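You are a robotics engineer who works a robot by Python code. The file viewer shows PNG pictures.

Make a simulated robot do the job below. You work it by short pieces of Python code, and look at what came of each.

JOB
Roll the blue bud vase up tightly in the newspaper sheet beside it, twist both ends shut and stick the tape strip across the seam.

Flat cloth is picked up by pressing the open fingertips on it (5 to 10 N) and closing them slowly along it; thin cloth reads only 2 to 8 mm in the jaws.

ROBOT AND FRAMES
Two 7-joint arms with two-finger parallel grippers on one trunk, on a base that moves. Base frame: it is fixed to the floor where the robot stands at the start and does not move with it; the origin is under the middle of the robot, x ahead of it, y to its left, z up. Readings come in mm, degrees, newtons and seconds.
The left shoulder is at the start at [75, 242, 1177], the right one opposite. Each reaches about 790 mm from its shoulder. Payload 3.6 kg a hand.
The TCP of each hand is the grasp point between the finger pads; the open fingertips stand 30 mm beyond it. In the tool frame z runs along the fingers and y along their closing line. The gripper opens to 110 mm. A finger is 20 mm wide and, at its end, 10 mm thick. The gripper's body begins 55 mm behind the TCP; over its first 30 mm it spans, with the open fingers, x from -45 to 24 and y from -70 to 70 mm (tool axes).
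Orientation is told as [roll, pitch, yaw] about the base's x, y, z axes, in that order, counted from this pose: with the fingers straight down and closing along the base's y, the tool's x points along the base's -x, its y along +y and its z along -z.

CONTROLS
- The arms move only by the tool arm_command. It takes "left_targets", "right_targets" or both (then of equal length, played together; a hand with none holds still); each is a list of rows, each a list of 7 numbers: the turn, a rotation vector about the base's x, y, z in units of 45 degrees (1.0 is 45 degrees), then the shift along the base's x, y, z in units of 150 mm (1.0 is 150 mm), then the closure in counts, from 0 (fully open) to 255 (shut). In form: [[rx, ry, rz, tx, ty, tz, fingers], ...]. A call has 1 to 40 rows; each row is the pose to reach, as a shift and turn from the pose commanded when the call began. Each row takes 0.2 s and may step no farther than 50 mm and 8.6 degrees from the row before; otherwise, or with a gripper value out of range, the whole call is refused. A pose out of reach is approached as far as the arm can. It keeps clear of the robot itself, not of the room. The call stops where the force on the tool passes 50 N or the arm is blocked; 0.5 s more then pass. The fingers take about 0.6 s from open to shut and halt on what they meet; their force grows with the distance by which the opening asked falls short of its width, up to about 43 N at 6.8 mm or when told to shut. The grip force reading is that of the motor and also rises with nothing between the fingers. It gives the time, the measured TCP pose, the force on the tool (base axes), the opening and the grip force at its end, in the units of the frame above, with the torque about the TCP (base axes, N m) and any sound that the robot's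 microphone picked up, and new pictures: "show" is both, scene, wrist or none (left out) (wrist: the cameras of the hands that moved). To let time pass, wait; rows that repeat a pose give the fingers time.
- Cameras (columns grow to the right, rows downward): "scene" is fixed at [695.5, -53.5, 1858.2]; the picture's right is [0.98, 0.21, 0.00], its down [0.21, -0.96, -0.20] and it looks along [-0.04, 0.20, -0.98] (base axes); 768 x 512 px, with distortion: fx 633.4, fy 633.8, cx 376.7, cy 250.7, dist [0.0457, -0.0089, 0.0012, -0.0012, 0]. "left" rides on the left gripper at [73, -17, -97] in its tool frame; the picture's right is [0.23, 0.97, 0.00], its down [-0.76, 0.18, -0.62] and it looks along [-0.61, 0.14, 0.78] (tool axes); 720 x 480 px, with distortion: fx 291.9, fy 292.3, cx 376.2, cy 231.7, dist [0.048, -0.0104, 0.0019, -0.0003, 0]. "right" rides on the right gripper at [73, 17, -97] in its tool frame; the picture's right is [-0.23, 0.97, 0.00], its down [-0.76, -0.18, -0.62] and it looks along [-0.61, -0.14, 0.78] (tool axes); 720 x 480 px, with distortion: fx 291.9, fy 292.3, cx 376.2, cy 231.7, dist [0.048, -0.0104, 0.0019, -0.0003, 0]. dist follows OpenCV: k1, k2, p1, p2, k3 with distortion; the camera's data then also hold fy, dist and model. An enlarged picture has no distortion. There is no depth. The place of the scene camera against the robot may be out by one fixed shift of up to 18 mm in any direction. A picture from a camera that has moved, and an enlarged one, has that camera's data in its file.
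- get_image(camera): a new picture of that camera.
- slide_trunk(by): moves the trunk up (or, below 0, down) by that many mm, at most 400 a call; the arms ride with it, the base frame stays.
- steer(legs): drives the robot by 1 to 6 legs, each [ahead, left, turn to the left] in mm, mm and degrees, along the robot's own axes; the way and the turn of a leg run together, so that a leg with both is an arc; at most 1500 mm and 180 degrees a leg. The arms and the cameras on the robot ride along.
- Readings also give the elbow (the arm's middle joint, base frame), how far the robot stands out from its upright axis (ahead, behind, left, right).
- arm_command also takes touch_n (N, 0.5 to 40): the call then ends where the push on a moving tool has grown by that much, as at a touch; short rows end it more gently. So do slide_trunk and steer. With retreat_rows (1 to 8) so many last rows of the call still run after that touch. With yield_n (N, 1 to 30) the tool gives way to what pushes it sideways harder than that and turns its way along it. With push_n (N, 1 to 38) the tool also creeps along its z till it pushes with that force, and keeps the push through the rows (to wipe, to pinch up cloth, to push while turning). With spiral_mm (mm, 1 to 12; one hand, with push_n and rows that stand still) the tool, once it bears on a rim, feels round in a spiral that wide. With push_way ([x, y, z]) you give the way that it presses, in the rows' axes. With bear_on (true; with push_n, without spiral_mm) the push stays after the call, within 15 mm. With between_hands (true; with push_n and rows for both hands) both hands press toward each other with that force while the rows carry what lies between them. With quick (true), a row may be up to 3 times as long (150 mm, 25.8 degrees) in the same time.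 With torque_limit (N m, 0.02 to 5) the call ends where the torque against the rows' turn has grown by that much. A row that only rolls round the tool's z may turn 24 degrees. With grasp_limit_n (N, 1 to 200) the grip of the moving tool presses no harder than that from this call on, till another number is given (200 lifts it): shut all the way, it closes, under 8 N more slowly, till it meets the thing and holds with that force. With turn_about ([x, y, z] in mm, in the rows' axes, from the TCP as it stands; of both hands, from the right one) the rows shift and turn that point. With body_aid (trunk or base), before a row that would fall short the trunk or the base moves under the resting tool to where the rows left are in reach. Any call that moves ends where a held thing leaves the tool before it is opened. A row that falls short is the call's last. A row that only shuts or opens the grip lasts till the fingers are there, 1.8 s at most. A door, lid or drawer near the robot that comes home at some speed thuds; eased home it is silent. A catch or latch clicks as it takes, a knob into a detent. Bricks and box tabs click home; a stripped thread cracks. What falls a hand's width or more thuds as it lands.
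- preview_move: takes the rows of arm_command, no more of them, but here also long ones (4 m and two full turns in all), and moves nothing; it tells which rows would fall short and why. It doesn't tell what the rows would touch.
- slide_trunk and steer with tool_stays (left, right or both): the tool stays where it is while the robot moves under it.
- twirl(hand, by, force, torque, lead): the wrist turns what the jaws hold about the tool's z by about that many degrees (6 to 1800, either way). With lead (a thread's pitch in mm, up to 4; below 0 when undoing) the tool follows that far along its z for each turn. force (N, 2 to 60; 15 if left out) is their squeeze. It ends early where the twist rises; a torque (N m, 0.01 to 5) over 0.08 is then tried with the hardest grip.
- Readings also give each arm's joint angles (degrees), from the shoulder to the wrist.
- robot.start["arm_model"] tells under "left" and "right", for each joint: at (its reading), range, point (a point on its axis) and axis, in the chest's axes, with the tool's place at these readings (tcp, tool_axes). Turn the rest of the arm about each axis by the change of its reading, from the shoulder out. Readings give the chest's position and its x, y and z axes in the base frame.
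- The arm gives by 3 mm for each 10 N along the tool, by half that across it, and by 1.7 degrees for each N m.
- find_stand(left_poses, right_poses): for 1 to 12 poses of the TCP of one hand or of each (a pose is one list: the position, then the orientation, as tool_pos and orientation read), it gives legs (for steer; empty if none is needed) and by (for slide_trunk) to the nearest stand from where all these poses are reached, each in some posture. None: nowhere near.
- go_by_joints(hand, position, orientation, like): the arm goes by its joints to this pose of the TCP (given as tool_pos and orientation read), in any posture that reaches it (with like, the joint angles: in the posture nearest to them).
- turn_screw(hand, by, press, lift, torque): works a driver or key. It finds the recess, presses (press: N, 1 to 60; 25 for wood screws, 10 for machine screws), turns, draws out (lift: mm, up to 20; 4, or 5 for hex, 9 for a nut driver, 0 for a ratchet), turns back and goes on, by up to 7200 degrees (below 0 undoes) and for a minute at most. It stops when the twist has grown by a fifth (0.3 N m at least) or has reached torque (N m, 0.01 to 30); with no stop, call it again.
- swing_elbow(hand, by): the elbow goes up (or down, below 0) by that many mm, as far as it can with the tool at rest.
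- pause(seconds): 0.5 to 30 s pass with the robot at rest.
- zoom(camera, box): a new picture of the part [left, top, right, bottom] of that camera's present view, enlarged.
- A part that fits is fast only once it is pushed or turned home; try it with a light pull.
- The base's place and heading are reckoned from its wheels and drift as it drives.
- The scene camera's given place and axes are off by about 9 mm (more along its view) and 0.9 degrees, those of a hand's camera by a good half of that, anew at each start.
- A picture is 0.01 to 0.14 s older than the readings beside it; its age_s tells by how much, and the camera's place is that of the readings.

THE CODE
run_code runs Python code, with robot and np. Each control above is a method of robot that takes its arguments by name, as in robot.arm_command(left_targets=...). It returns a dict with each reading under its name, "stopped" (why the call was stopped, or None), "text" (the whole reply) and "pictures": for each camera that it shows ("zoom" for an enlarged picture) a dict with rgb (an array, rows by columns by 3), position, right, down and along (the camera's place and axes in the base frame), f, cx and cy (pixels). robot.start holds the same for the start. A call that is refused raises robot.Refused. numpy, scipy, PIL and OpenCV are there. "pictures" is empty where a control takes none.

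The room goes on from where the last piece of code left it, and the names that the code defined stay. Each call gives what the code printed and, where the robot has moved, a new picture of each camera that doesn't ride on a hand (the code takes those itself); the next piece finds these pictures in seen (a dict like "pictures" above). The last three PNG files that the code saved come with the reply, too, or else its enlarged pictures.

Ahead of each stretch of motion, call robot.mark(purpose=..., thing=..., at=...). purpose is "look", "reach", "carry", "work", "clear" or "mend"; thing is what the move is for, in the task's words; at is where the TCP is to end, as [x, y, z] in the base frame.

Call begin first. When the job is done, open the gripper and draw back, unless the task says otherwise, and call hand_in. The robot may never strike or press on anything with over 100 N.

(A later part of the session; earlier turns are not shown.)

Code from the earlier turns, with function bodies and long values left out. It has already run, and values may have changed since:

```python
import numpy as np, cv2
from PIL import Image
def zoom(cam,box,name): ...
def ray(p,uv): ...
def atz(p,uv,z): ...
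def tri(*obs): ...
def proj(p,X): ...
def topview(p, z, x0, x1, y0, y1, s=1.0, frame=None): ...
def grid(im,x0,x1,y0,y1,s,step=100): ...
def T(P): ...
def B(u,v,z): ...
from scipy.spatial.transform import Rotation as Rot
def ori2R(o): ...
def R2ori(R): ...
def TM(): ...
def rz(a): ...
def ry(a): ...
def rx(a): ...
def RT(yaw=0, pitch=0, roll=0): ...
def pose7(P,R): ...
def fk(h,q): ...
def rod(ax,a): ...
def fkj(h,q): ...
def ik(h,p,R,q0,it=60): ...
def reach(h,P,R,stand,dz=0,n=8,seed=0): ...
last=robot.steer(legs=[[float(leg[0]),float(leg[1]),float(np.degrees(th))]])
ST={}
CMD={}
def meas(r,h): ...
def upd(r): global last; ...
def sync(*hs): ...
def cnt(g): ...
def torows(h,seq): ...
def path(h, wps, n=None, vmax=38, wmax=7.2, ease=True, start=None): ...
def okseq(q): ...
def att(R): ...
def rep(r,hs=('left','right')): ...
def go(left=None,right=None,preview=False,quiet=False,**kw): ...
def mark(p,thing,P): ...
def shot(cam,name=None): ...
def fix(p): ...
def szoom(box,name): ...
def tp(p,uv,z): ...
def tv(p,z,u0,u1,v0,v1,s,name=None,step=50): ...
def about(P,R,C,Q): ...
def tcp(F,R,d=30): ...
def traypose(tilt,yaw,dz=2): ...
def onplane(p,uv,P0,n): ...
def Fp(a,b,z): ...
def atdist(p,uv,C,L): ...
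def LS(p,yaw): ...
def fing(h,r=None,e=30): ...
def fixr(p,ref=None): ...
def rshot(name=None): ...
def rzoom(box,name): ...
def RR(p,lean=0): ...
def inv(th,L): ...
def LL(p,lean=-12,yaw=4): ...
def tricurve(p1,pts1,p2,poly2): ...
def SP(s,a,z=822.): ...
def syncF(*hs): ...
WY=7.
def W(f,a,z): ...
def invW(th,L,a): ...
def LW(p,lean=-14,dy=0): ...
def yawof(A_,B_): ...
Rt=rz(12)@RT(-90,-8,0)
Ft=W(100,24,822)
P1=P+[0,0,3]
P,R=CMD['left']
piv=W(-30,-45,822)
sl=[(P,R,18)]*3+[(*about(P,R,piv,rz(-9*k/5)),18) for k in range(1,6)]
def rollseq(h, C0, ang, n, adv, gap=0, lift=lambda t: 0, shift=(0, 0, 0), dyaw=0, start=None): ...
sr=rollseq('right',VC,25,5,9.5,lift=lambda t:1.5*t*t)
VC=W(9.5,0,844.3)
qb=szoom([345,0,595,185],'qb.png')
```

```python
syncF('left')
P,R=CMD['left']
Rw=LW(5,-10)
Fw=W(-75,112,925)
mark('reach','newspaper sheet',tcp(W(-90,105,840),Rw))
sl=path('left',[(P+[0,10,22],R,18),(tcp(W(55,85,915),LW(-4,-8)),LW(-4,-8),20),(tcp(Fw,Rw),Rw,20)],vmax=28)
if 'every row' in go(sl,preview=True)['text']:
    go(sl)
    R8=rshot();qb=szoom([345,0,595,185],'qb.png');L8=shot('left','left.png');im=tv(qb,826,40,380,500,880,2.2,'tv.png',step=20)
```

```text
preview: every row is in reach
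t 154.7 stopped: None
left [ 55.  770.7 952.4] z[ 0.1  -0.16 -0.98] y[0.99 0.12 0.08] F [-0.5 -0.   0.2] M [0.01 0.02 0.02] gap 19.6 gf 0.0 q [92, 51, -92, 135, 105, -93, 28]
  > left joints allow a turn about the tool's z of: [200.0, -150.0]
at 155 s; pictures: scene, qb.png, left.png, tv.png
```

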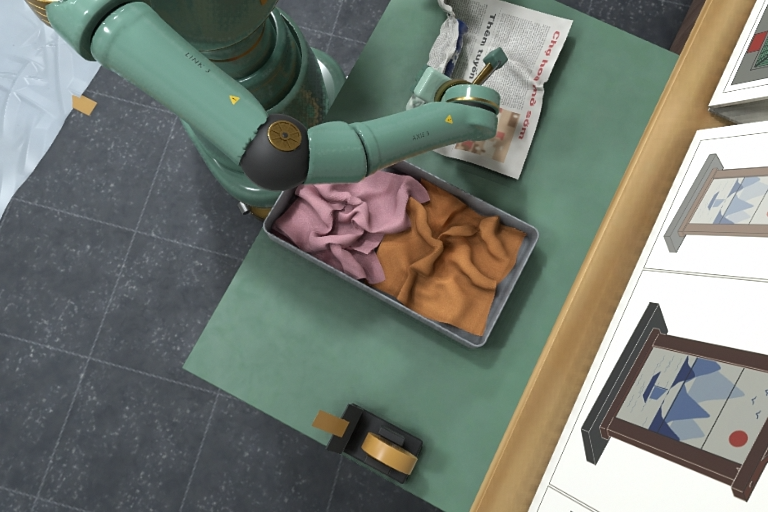

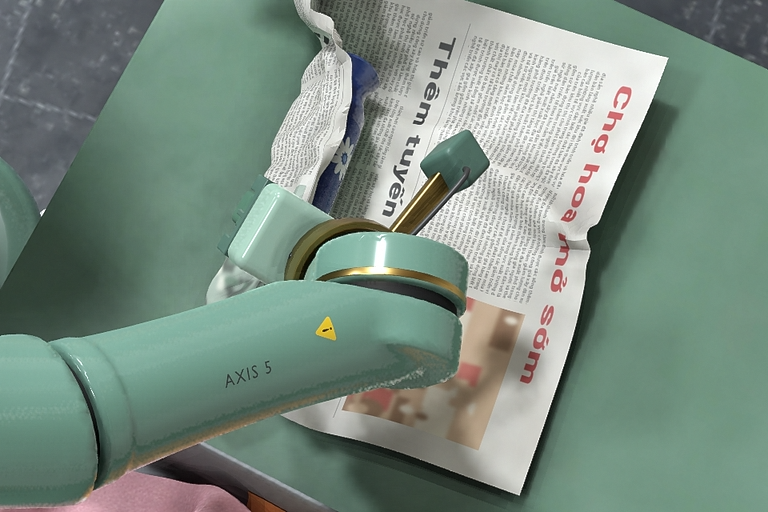

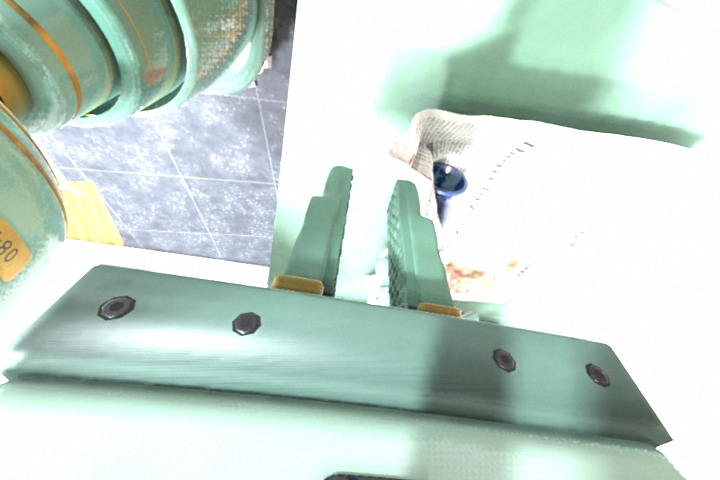

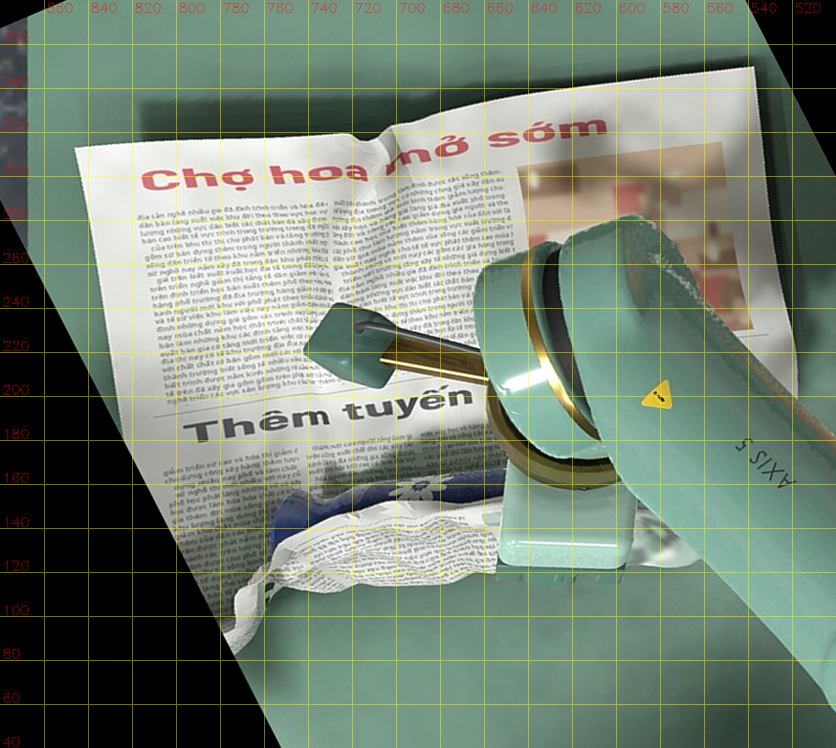

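```python
ql=zoom('left',[350,80,530,260],'ql.png')
g=(np.clip((ql['rgb'].astype(float)/255)**4,0,1)*255).astype(np.uint8);Image.fromarray(g).save('ql2.png')
qd=szoom([415,0,495,75],'qd.png')
def Wi(P): 
    d=rz(-WY)@(np.array(P,float)-VC);d[2]=P[2];return d.round(1)
print(Wi(T(L8['position'])))
```

```text
[-100.7  203.4 1035.6]
at 156 s; pictures: ql.png, ql2.png, qd.png
```

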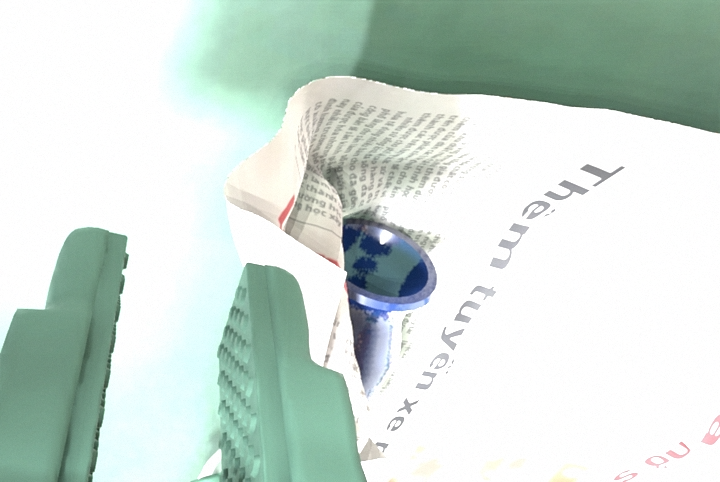

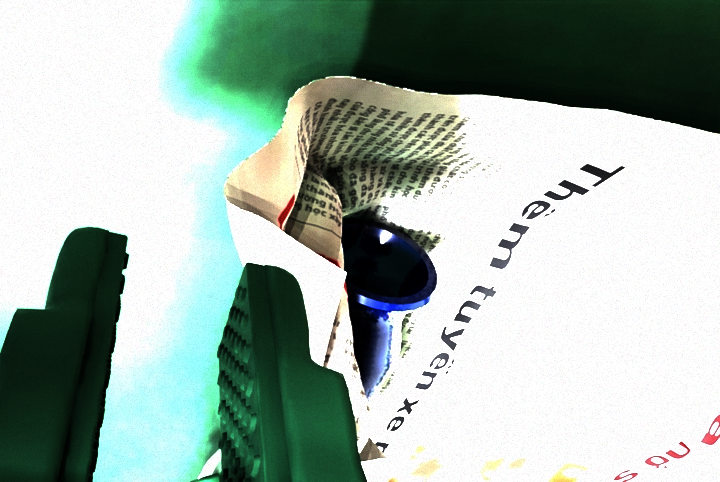

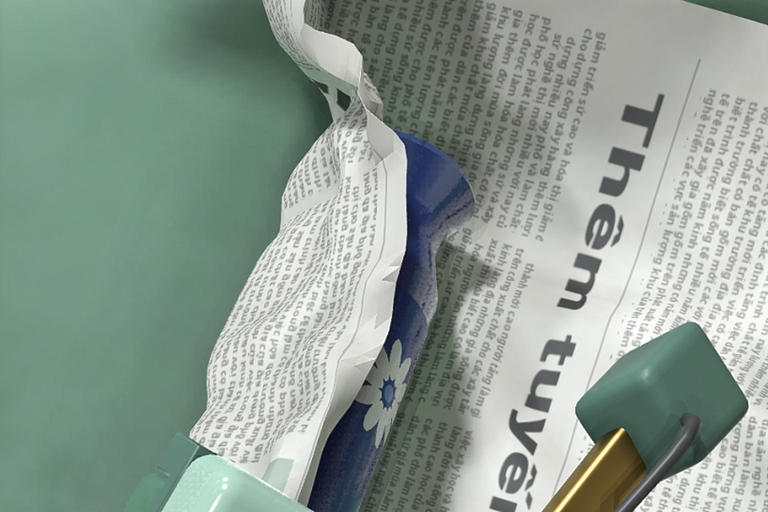

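```python
av=rz(WY)@[0,1,0]
for a_ in (150,125):
    print(a_,[Wi(onplane(ql,uv,W(0,a_,0),av)).tolist() for uv in [(700,130),(470,96),(330,76),(295,92),(283,130),(226,186)]])
print('mouth',[Wi(onplane(ql,uv,W(0,70,0),av)).tolist() for uv in [(436,280),(365,218),(385,305)]])
print('edge in scene',[[Wi(tp(qd,uv,z)).tolist() for z in (880,900)] for uv in [(305,5),(360,50),(405,145),(400,290),(335,420)]])
```

```text
150 [[12.1, 150.0, 907.8], [-36.0, 150.0, 913.7], [-61.2, 150.0, 917.0], [-68.0, 150.0, 924.6], [-71.2, 150.0, 936.3], [-80.6, 150.0, 952.3]]
125 [[64.9, 125.0, 847.9], [-5.7, 125.0, 856.5], [-42.7, 125.0, 861.4], [-52.7, 125.0, 872.5], [-57.5, 125.0, 889.7], [-71.2, 125.0, 913.3]]
mouth [[12.2, 70.0, 857.4], [-5.5, 70.0, 831.7], [-7.4, 70.0, 872.5]]
edge in scene [[[-30.7, 82.0, 880.0], [-28.4, 69.0, 900.0]], [[-14.1, 75.0, 880.0], [-12.1, 62.2, 900.0]], [[4.5, 54.5, 880.0], [6.0, 42.1, 900.0]], [[15.8, 17.4, 880.0], [17.1, 5.8, 900.0]], [[12.1, -20.4, 880.0], [13.5, -31.2, 900.0]]]
at 156 s; pictures: none, as the robot has not moved
```

```python
Rw=LW(-5,-8)
def FP(f,a,z,R,g): # place the front pad's tip
    return (tcp(W(f,a,z)-R[:,1]*g/2,R),R,g)
wps=[FP(-85,104,900,Rw,20),FP(-82,102,868,Rw,20),FP(-45,102,868,Rw,30),FP(-5,102,872,Rw,50),FP(22,102,858,Rw,68),FP(27,102,834,Rw,70)]
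sl=path('left',wps,vmax=16)
sq=[FP(27-k*4,102,833,Rw,70-k*11) for k in (1,2,3)]
mark('work','newspaper sheet',sq[-1][0])
if 'every row' in go(sl+sq,preview=True)['text']:
    go(sl+sq+[sq[-1]]);rep(last,('right',))
    R8=rshot('right.png');qb=szoom([380,0,560,120],'qb.png');L8=shot('left','left.png')
```

```text
preview: every row is in reach
t 159.1 stopped: None
left [130.8 771.6 861.3] z[-0.08 -0.15 -0.99] y[ 0.99  0.11 -0.09] F [-1.1 -0.4  0. ] M [-0.03  0.02 -0.02] gap 37.1 gf 0.3 q [81, 41, -92, 104, 108, -89, 6]
  > left joints allow a turn about the tool's z of: [180.0, -170.0]
t 159.1 stopped: None
right [159.2 606.6 862.2] z[-0.42  0.45 -0.79] y[ 0.9   0.11 -0.42] F [ 0.4 -0.2  0.3] M [-0.05 -0.08 -0.1 ] gap 43.3 gf 9.7 q [88, 16, -106, 69, -73, 78, -73]
  > left joints allow a turn about the tool's z of: [180.0, -170.0]
at 159 s; pictures: scene, right.png, qb.png, left.png
```

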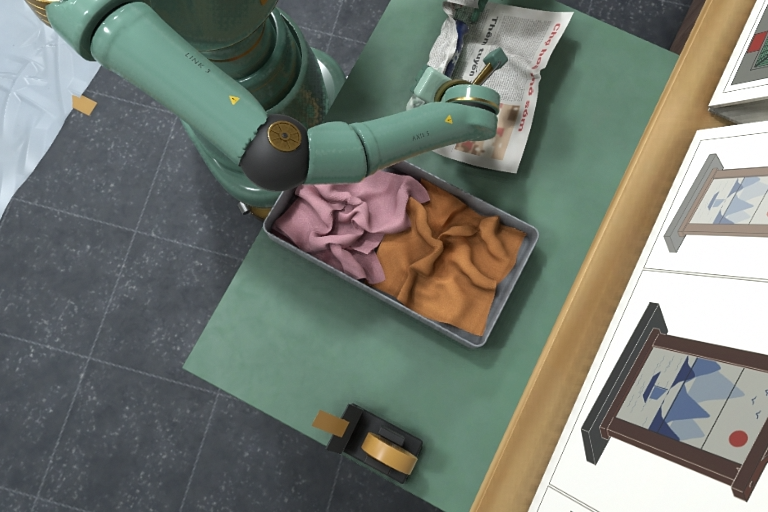

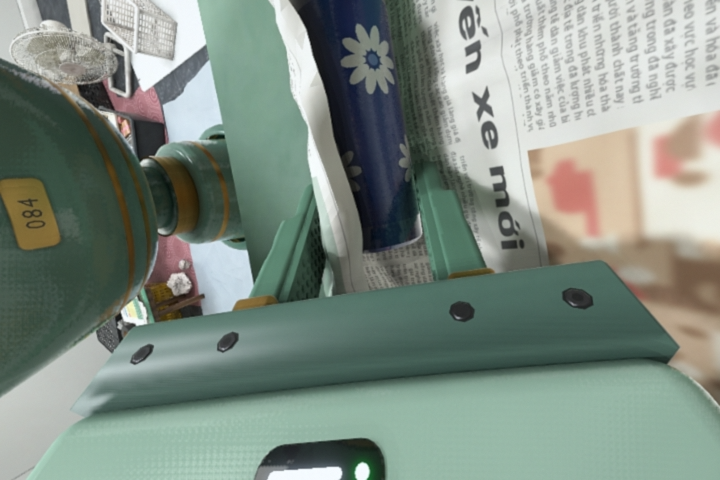

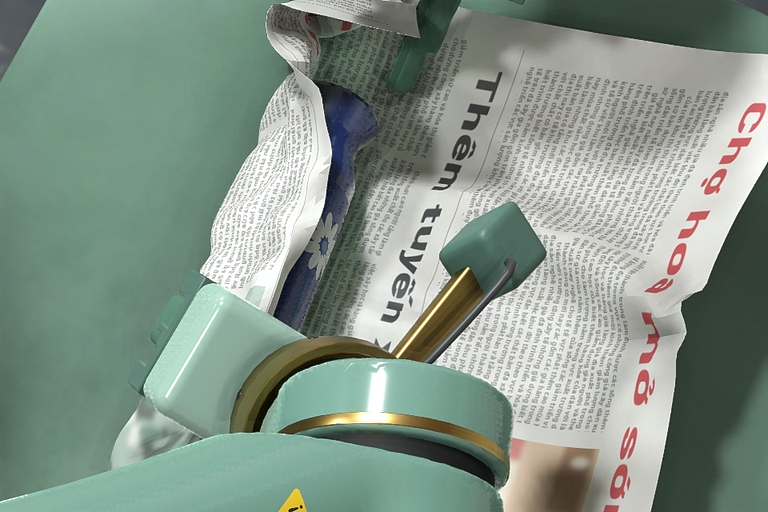

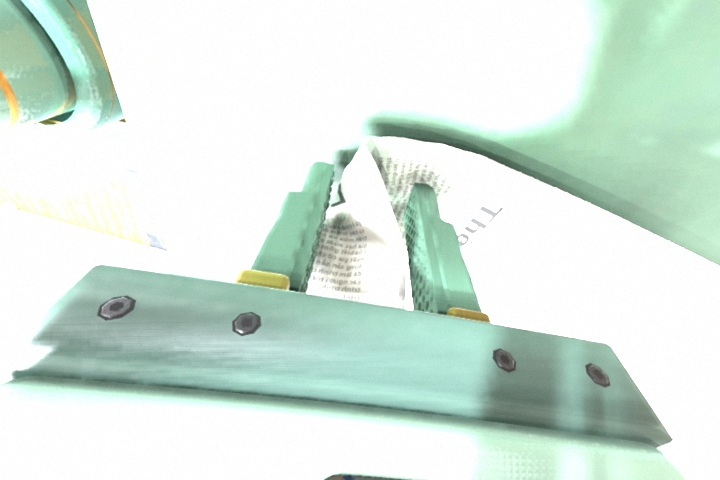

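```python
ql=zoom('left',[260,90,540,330],'ql.png')
qd=szoom([425,0,505,54],'qd.png')
print(Wi(T(L8['position'])))
```

```text
[ -9.8 190.2 949.6]
at 159 s; pictures: ql.png, qd.png
```

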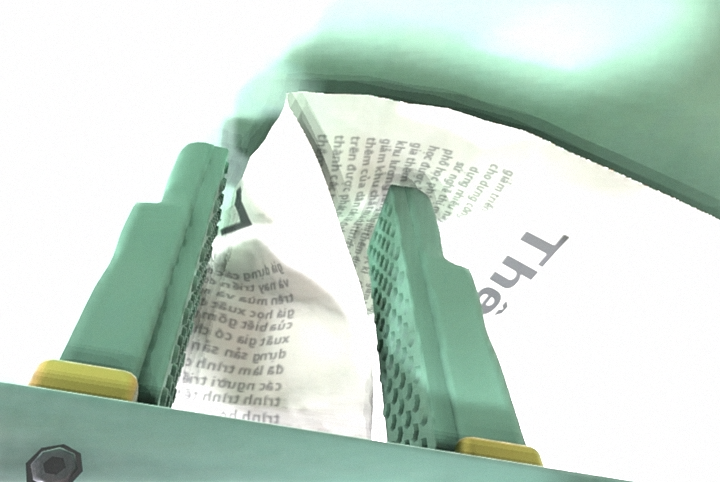

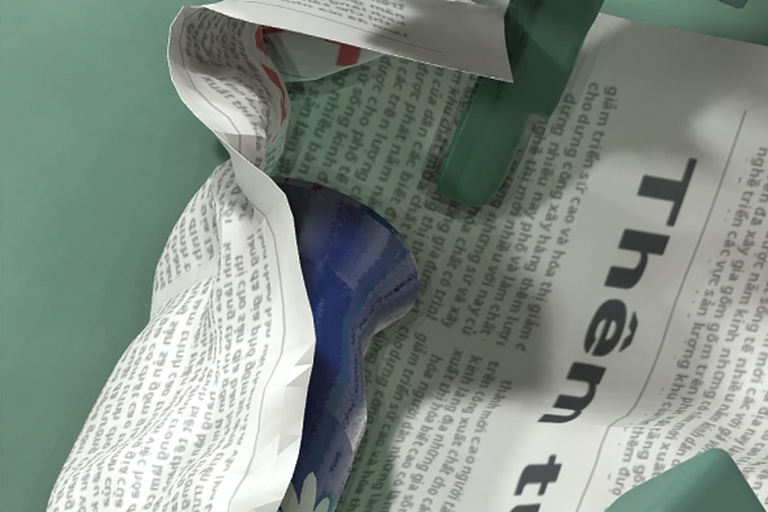

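```python
VC[2]=845.3
Rl=LW(30,-10);Rm=LW(12,-9)
P,R=CMD['left']
wps=[(P+[0,3,12],R,58),(tcp(W(-5,104,915),R),R,58),FP(-8,55,918,Rm,56),FP(-16,22,900,Rl,56),FP(-12,21,877,Rl,56)]
sl=path('left',wps,vmax=24)
Fc=W(0,20,VC[2])+3*Rl[:,2]
wp2=[FP(8,20,872,Rl,56),FP(19,20,864.5,Rl,54),(tcp(Fc,Rl),Rl,50)]
s2=path('left',wp2,start=sl[-1],n=7)
mark('work','newspaper sheet',tcp(Fc,Rl))
if 'every row' in go(sl+s2,preview=True)['text']:
    go(sl)
    qd=szoom([410,0,530,90],'qd.png')
    go(s2,touch_n=7);rep(last,('right',))
    R8=rshot('right.png');qb=szoom([380,0,560,120],'qb.png')
```

```text
preview: every row is in reach
t 162.0 stopped: None
left [ 90.6 684.4 886.6] z[ 0.5  -0.11 -0.86] y[0.86 0.11 0.49] F [ 0.9 -0.1 -0.2] M [-0.01 -0.01  0.02] gap 56.8 gf 0.0 q [83, 30, -104, 129, 65, -100, 51]
  > left joints allow a turn about the tool's z of: [250.0, -180.0]
t 164.8 stopped: None
left [128.3 690.2 866.9] z[ 0.51 -0.11 -0.85] y[0.86 0.1  0.5 ] F [ 0.3 -0.2  0.1] M [0.04 0.01 0.04] gap 49.5 gf 0.2 q [81, 30, -103, 121, 61, -92, 42]
  > left joints allow a turn about the tool's z of: [240.0, -190.0]
t 164.8 stopped: None
right [158.9 606.6 862.2] z[-0.42  0.45 -0.79] y[ 0.9   0.11 -0.42] F [-0.6  0.7  0.3] M [-0.08  0.01  0.01] gap 43.3 gf 9.4 q [88, 16, -106, 68, -73, 78, -74]
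  > left joints allow a turn about the tool's z of: [240.0, -190.0]
at 165 s; pictures: scene, qd.png, right.png, qb.png
```

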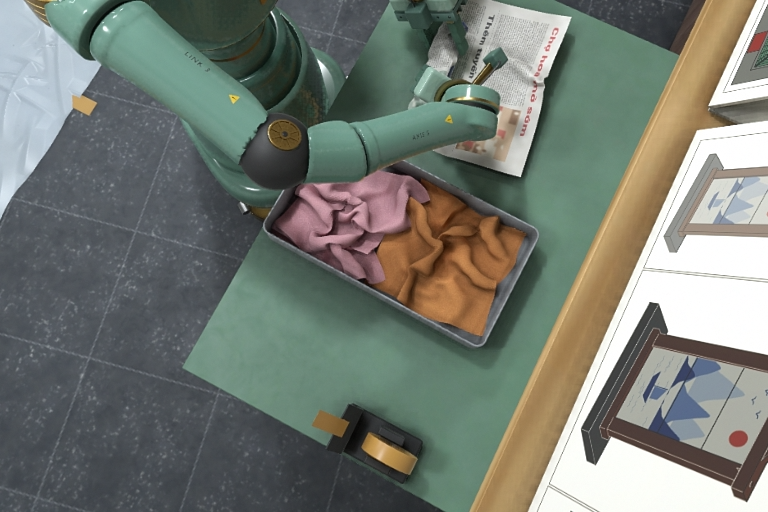

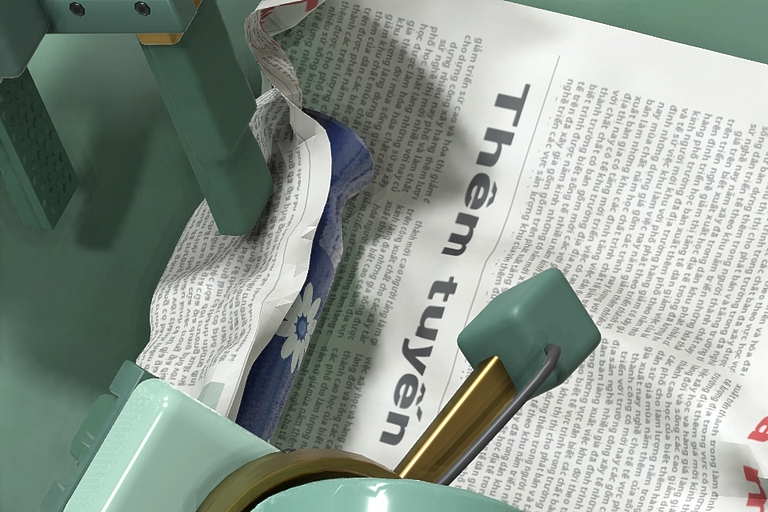

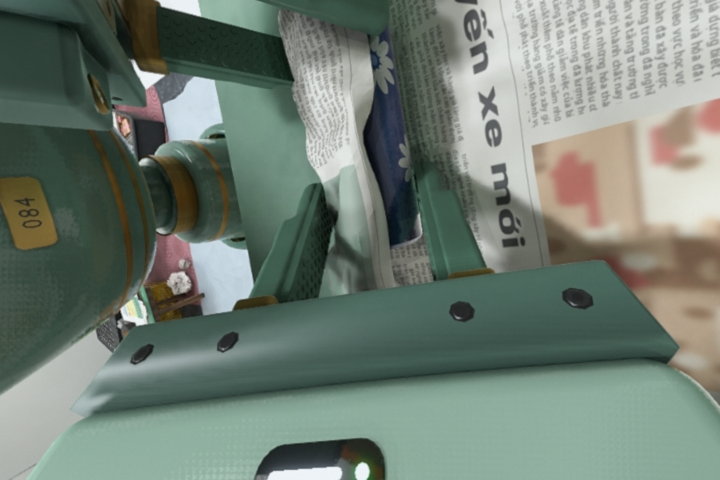

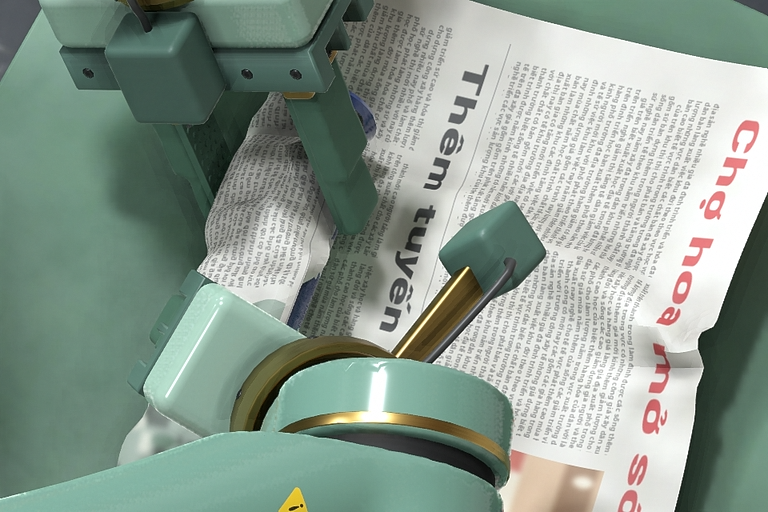

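```python
P,R=CMD['left']
go([(P,R,0)],grasp_limit_n=12)
sync('left','right')
Rr=RR(30,25)
P,R=CMD['right']
s0=[(P,R,48),(P-4*R[:,2],R,54),(P-16*R[:,2],R,58)]
sr=s0+path('right',[(tcp(W(12,-60,888),RR(-12,28)),RR(-12,28),62),(tcp(W(-12,-60,890),RR(14,27)),RR(14,27),62),FP(6,-52,890,Rr,62)],start=s0[-1],n=11)
sl=[(*CMD['left'],0)]*3+rollseq('left',VC,62,11,0,lift=lambda t:-1.6*min(1,3*t))
print(okseq(sr),okseq(sl))
mark('work','blue bud vase',sl[-1][0])
if 'every row' in go(sl,sr,preview=True)['text']:
    go(sl,sr)
    R8=rshot('right.png');qb=szoom([380,0,560,150],'qb.png');L8=shot('left','left.png')
```

```text
t 165.9 stopped: None
left [128.4 690.1 866.9] z[ 0.51 -0.11 -0.86] y[0.86 0.1  0.5 ] F [-0.1 -0.1 -0.6] M [-0.04 -0.02  0.06] gap 43.8 gf 11.1 q [81, 30, -103, 121, 61, -92, 42]
  > left joints allow a turn about the tool's z of: [240.0, -190.0]
True True
preview: every row is in reach
t 170.1 stopped: None
left [153.3 690.5 865. ] z[-0.5  -0.24 -0.83] y[ 0.84  0.09 -0.54] F [-0.7 -0.6  3.9] M [-0.01 -0.04  0.  ] gap 44.1 gf 11.6 q [83, 19, -95, 68, 145, -104, -3]
right [118.2 597.6 897.3] z[ 0.39  0.47 -0.79] y[0.86 0.12 0.49] F [-0.6  0.3 -1.1] M [0.02 0.01 0.02] gap 62.1 gf 0.2 q [96, 30, -116, 123, -158, 55, -2]
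  > left joints allow a turn about the tool's z of: [210.0, -190.0]
  > right joints allow a turn about the tool's z of: [210.0, -200.0]
at 171 s; pictures: scene, right.png, qb.png, left.png
```

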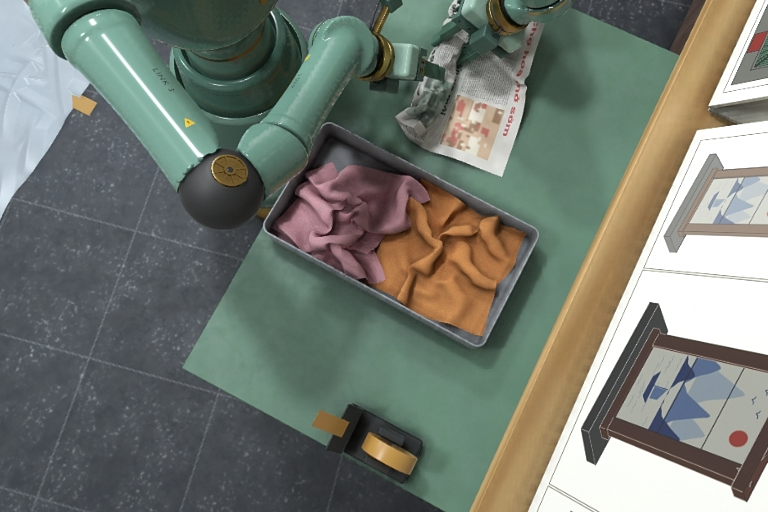

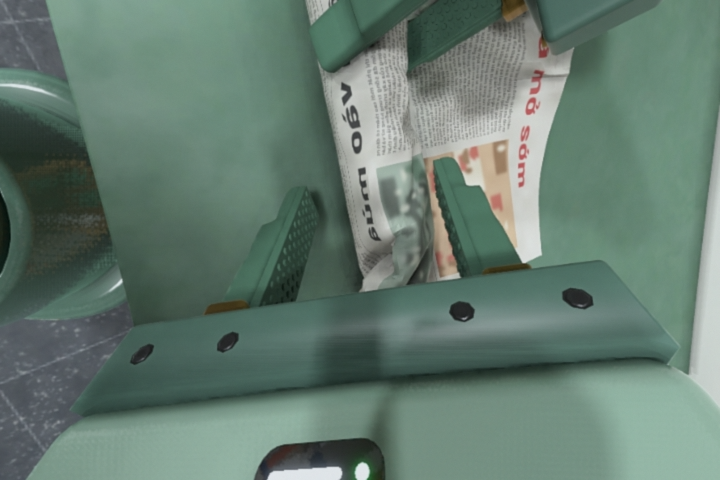

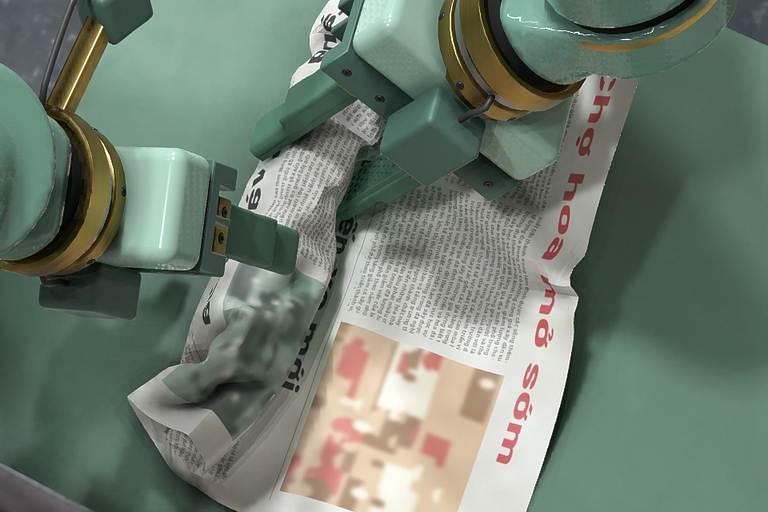

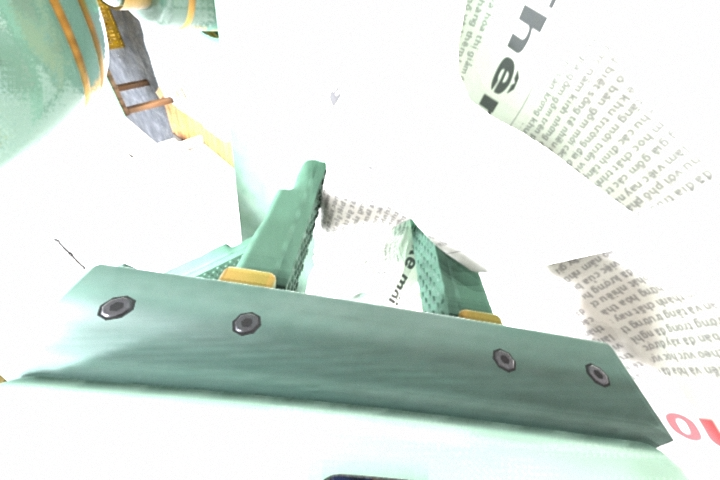

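```python
VC[2]=843.8
P,R=ST['left'];print('axis by left',Wi(P+25.7*R[:,2]))
Fc=W(0,-47,VC[2])+1.5*Rr[:,2]
sr=path('right',[FP(12,-49,872,Rr,58),FP(19.5,-48,863,Rr,54),(tcp(Fc,Rr),Rr,50)],n=6)
mark('work','blue bud vase',tcp(Fc,Rr))
if 'every row' in go(right=sr,preview=True)['text']:
    go(right=sr,touch_n=7)
    P,R=CMD['right'];go(right=[(P,R,0)],grasp_limit_n=12);rep(last,('left',))
    R8=rshot('right.png');qb=szoom([380,0,560,150],'qb.png');ql=zoom('left',[290,0,720,300],'ql.png')
```

```text
axis by left [ -1.3  18.4 843.7]
preview: every row is in reach
t 173.0 stopped: None
right [138.4 606.4 865.5] z[ 0.4   0.47 -0.79] y[0.86 0.11 0.5 ] F [-1.2 -1.6  0.7] M [-0.03  0.07  0.03] gap 48.4 gf 1.0 q [92, 28, -116, 115, -159, 51, -2]
  > right joints allow a turn about the tool's z of: [210.0, -190.0]
t 173.8 stopped: None
right [138.2 606.1 865.8] z[ 0.39  0.47 -0.79] y[0.86 0.11 0.49] F [-2.2  0.1 -0.5] M [-0.06  0.11  0.  ] gap 44.4 gf 12.1 q [93, 28, -116, 115, -158, 51, -2]
  > right joints allow a turn about the tool's z of: [210.0, -190.0]
t 173.8 stopped: None
left [154.9 691.1 864.6] z[-0.5  -0.24 -0.83] y[ 0.84  0.1  -0.53] F [1.6 0.1 2.8] M [0.04 0.   0.09] gap 44.1 gf 11.9 q [83, 19, -95, 68, 145, -104, -3]
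  > right joints allow a turn about the tool's z of: [210.0, -190.0]
at 174 s; pictures: scene, right.png, qb.png, ql.png
```

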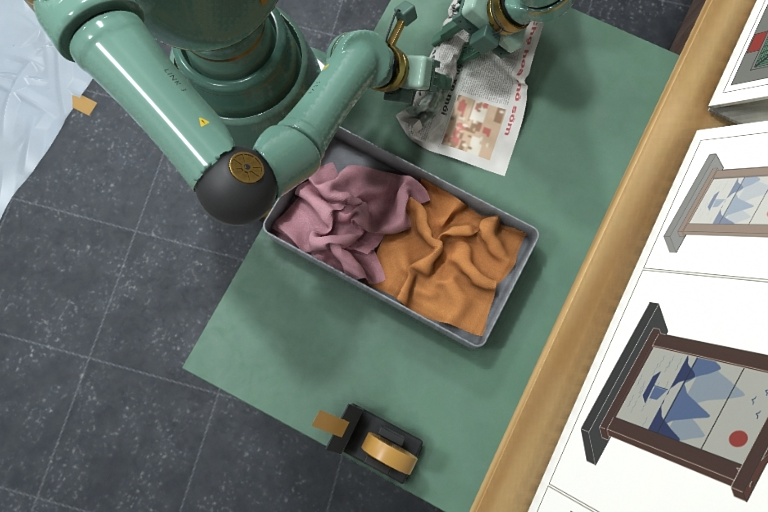

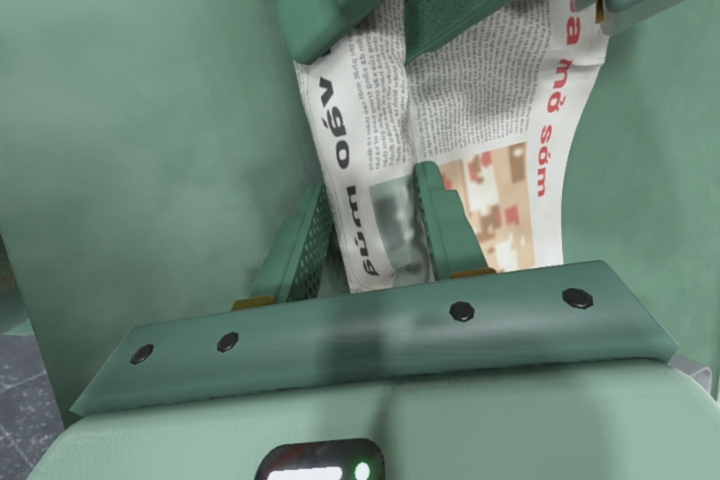

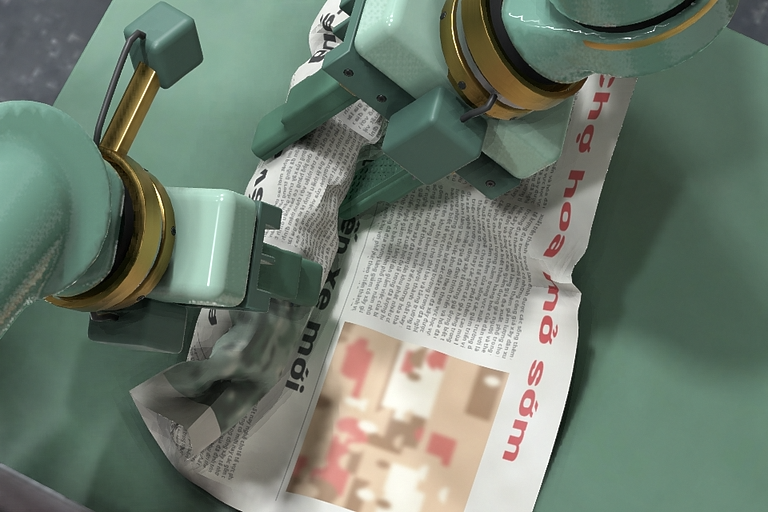

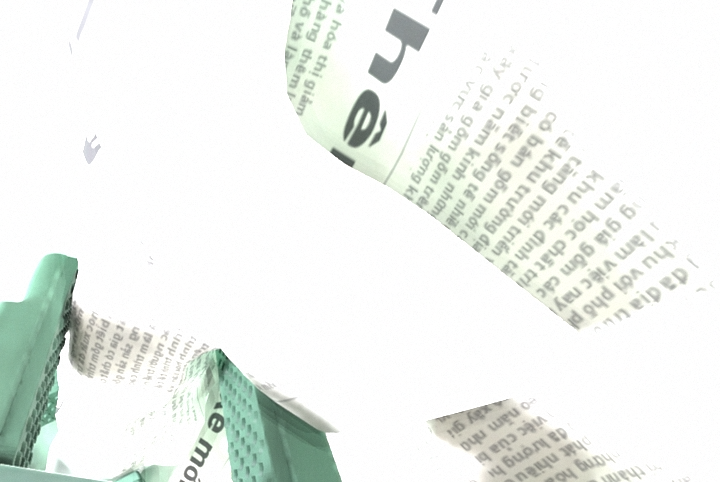

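```python
sync('left')
P,R=CMD['left']
s0=[(P+[0,0,1],R,49),(P-5*R[:,2],R,55),(P-20*R[:,2],R,58)]
Rw=LW(0,-16)
sl=s0+path('left',[(P-62*R[:,2],LW(-24,-12),62),(tcp(W(0,70,935),Rw),Rw,70)],start=s0[-1],vmax=24)
mark('reach','newspaper sheet',tcp(W(0,70,880),Rw))
if 'every row' in go(sl,preview=True)['text']:
    go(sl)
    R8=rshot('right.png');qd=szoom([410,0,530,90],'qd.png');ql=zoom('left',[250,40,610,280],'ql.png')
```

```text
preview: every row is in reach
t 176.2 stopped: None
left [132.4 745.3 962.6] z[ 0.04 -0.27 -0.96] y[0.99 0.13 0.  ] F [ 0.5 -0.2  0.9] M [ 0.01  0.01 -0.02] gap 70.0 gf 0.0 q [94, 44, -91, 114, 114, -86, 11]
  > left joints allow a turn about the tool's z of: [190.0, -190.0]
at 177 s; pictures: scene, right.png, qd.png, ql.png
```

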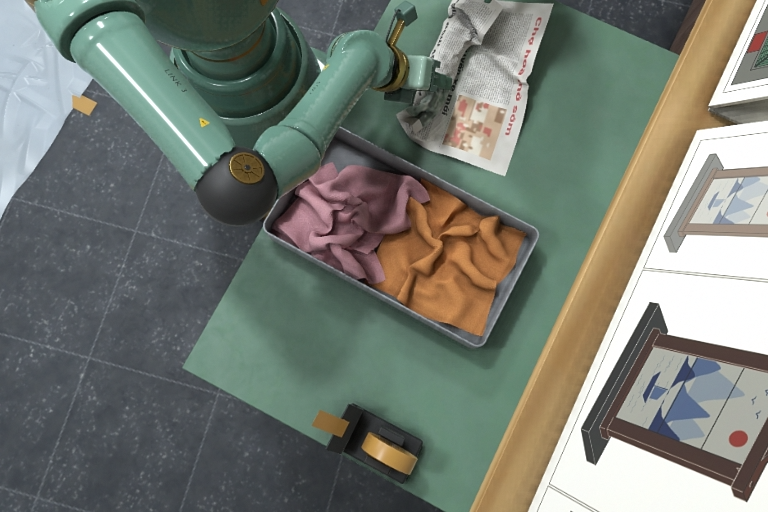

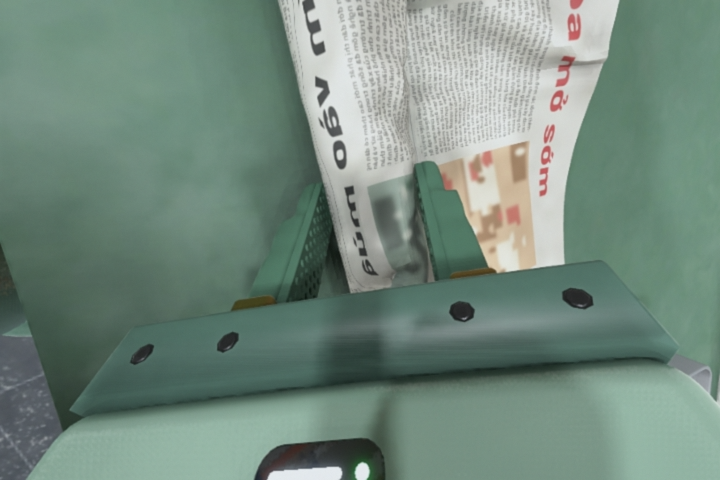

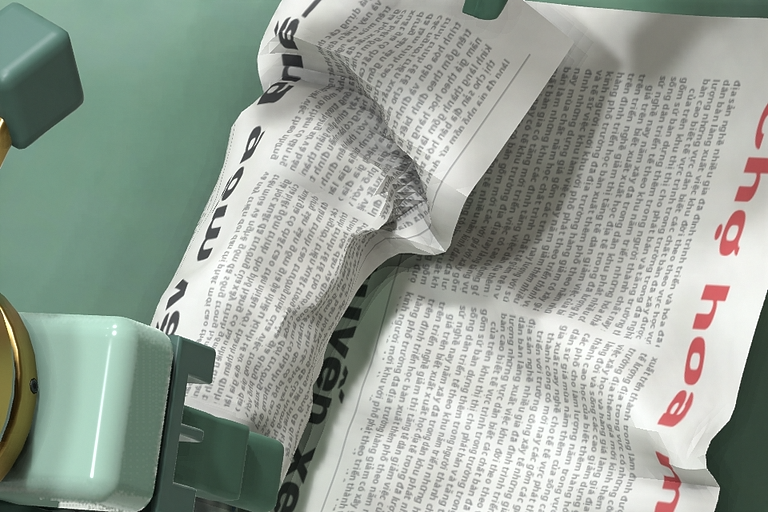

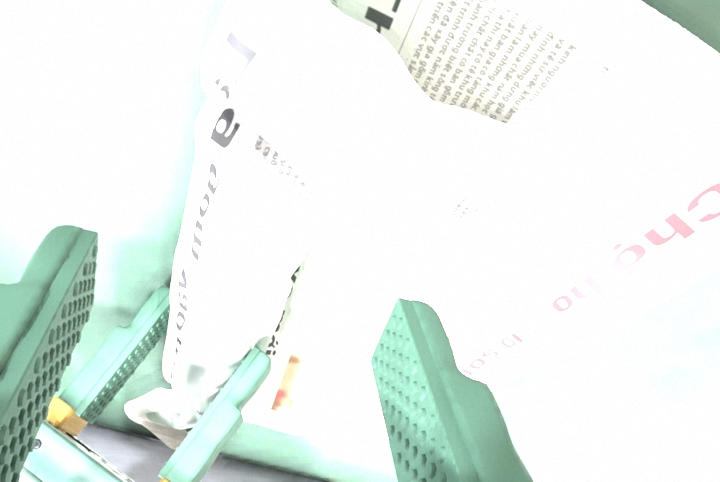

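```python
X,e=tri((qd,(572,40)),(ql,(507,122)));print('corner',Wi(T(X)),e)
X,e=tri((qd,(268,92)),(ql,(226,126)));print('letter g',Wi(T(X)),e)
for uv in [(572,40),(445,250),(420,205),(385,255),(340,320),(330,90),(262,60)]:
    print(uv,[Wi(tp(qd,uv,z)).tolist() for z in (845,870,890)])
```

```text
corner [ 62.4 102.3 880.1] [5.3, 5.3]
letter g [-15.2  69.5 862.2] [1.9, 1.9]
(572, 40) [[66.6, 128.9, 845.0], [66.8, 112.0, 870.0], [67.1, 98.6, 890.0]]
(445, 250) [[52.1, 49.0, 845.0], [52.8, 34.1, 870.0], [53.4, 22.2, 890.0]]
(420, 205) [[40.3, 60.5, 845.0], [41.4, 45.3, 870.0], [42.1, 33.3, 890.0]]
(385, 255) [[35.6, 41.1, 845.0], [36.8, 26.5, 870.0], [37.7, 14.8, 890.0]]
(340, 320) [[29.8, 16.2, 845.0], [31.0, 2.2, 870.0], [32.0, -9.0, 890.0]]
(330, 90) [[2.6, 87.5, 845.0], [4.4, 71.6, 870.0], [6.0, 59.0, 890.0]]
(262, 60) [[-20.1, 89.9, 845.0], [-17.6, 74.0, 870.0], [-15.7, 61.3, 890.0]]
at 177 s; pictures: none, as the robot has not moved
```

```python
Rw=LW(-6,-8)
wps=[FP(33,70,900,Rw,74),FP(36,70,868,Rw,76),FP(34,70,846,Rw,72),FP(26,70,833,Rw,56),FP(21,70,831,Rw,46)]
sl=path('left',wps,vmax=14)
mark('work','newspaper sheet',sl[-1][0])
if 'every row' in go(sl,preview=True)['text']:
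    go(sl,touch_n=8);rep(last,('right',))
    R8=rshot('right.png');qd=szoom([410,0,530,90],'qd.png');ql=zoom('left',[220,20,640,300],'ql.png')
```

```text
preview: every row is in reach
t 181.9 stopped: None
left [135.3 741.  861.9] z[-0.09 -0.14 -0.99] y[ 0.99  0.13 -0.11] F [ 1.  -0.3  1.1] M [-0.02 -0.01 -0.01] gap 58.2 gf 0.7 q [86, 36, -97, 102, 110, -86, 8]
  > left joints allow a turn about the tool's z of: [190.0, -190.0]
t 181.9 stopped: None
right [138.3 606.1 865.9] z[ 0.39  0.47 -0.79] y[0.86 0.11 0.49] F [-1.7 -0.1  0.3] M [-0.07  0.01  0.11] gap 44.4 gf 12.1 q [93, 28, -116, 115, -158, 51, -2]
  > left joints allow a turn about the tool's z of: [190.0, -190.0]
at 183 s; pictures: scene, right.png, qd.png, ql.png
```

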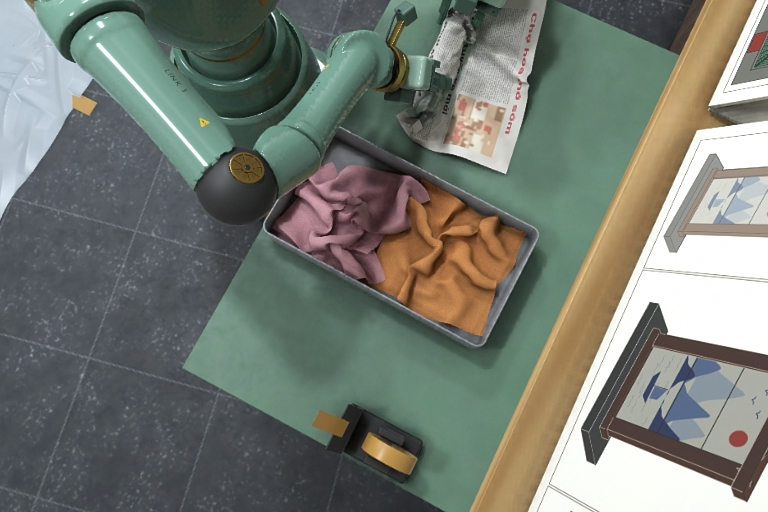

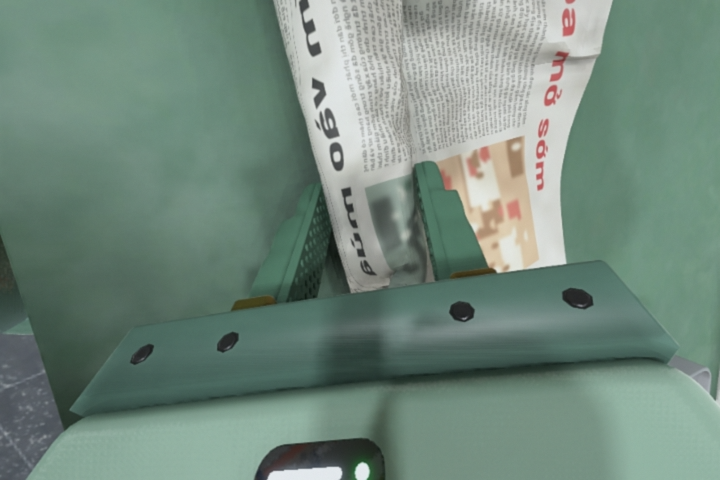

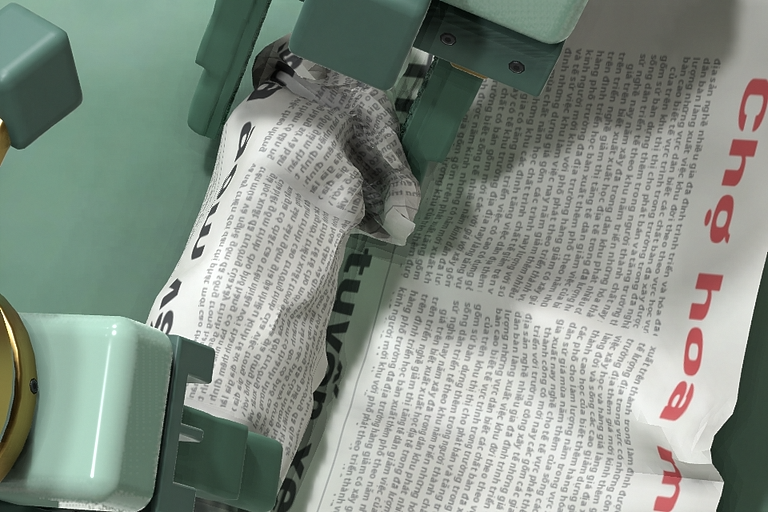

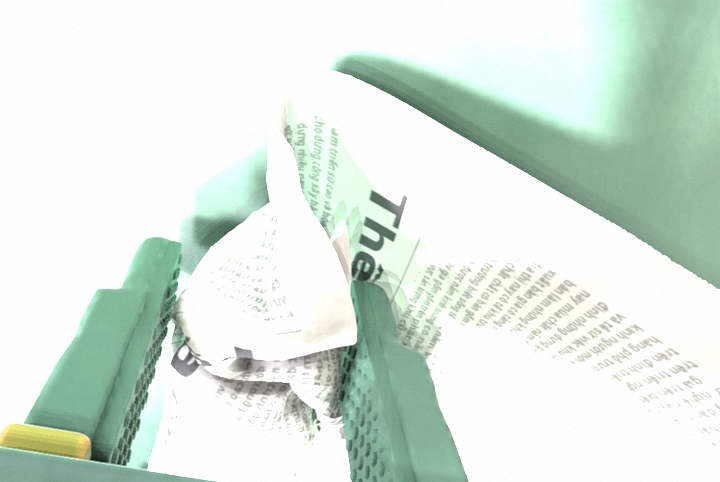

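```python
sync('left')
Rl=LW(-29,-8)
Fl=W(0,66,VC[2])+2.5*Rl[:,2]+[0,0,1.5]
sl=path('left',[(tcp(Fl,Rl),Rl,49)],n=6,start=(*CMD['left'],52))
sr=rollseq('right',VC,60,11,0,lift=lambda t:-0.8*min(1,3*t))
mark('work','blue bud vase',sr[-1][0])
if 'every row' in go(sl,sr,preview=True)['text']:
    go(sl,sr)
    R8=rshot('right.png');qd=szoom([390,0,570,150],'qd.png');ql=zoom('left',[220,20,640,300],'ql.png')
```

```text
preview: every row is in reach
t 186.4 stopped: None
left [150.4 736.4 869.9] z[-0.46 -0.2  -0.86] y[ 0.87  0.11 -0.49] F [ 0.   0.7 -0.3] M [0.   0.   0.03] gap 48.8 gf 1.4 q [86, 26, -96, 76, 142, -103, -3]
right [165.5 609.6 867. ] z[-0.51  0.36 -0.78] y[ 0.86  0.12 -0.5 ] F [ 0.3 -1.7  1.2] M [ 0.04 -0.04  0.04] gap 44.2 gf 11.4 q [91, 9, -112, 59, -70, 88, -80]
  > left joints allow a turn about the tool's z of: [210.0, -200.0]
  > right joints allow a turn about the tool's z of: [260.0, -90.0]
at 187 s; pictures: scene, right.png, qd.png, ql.png
```

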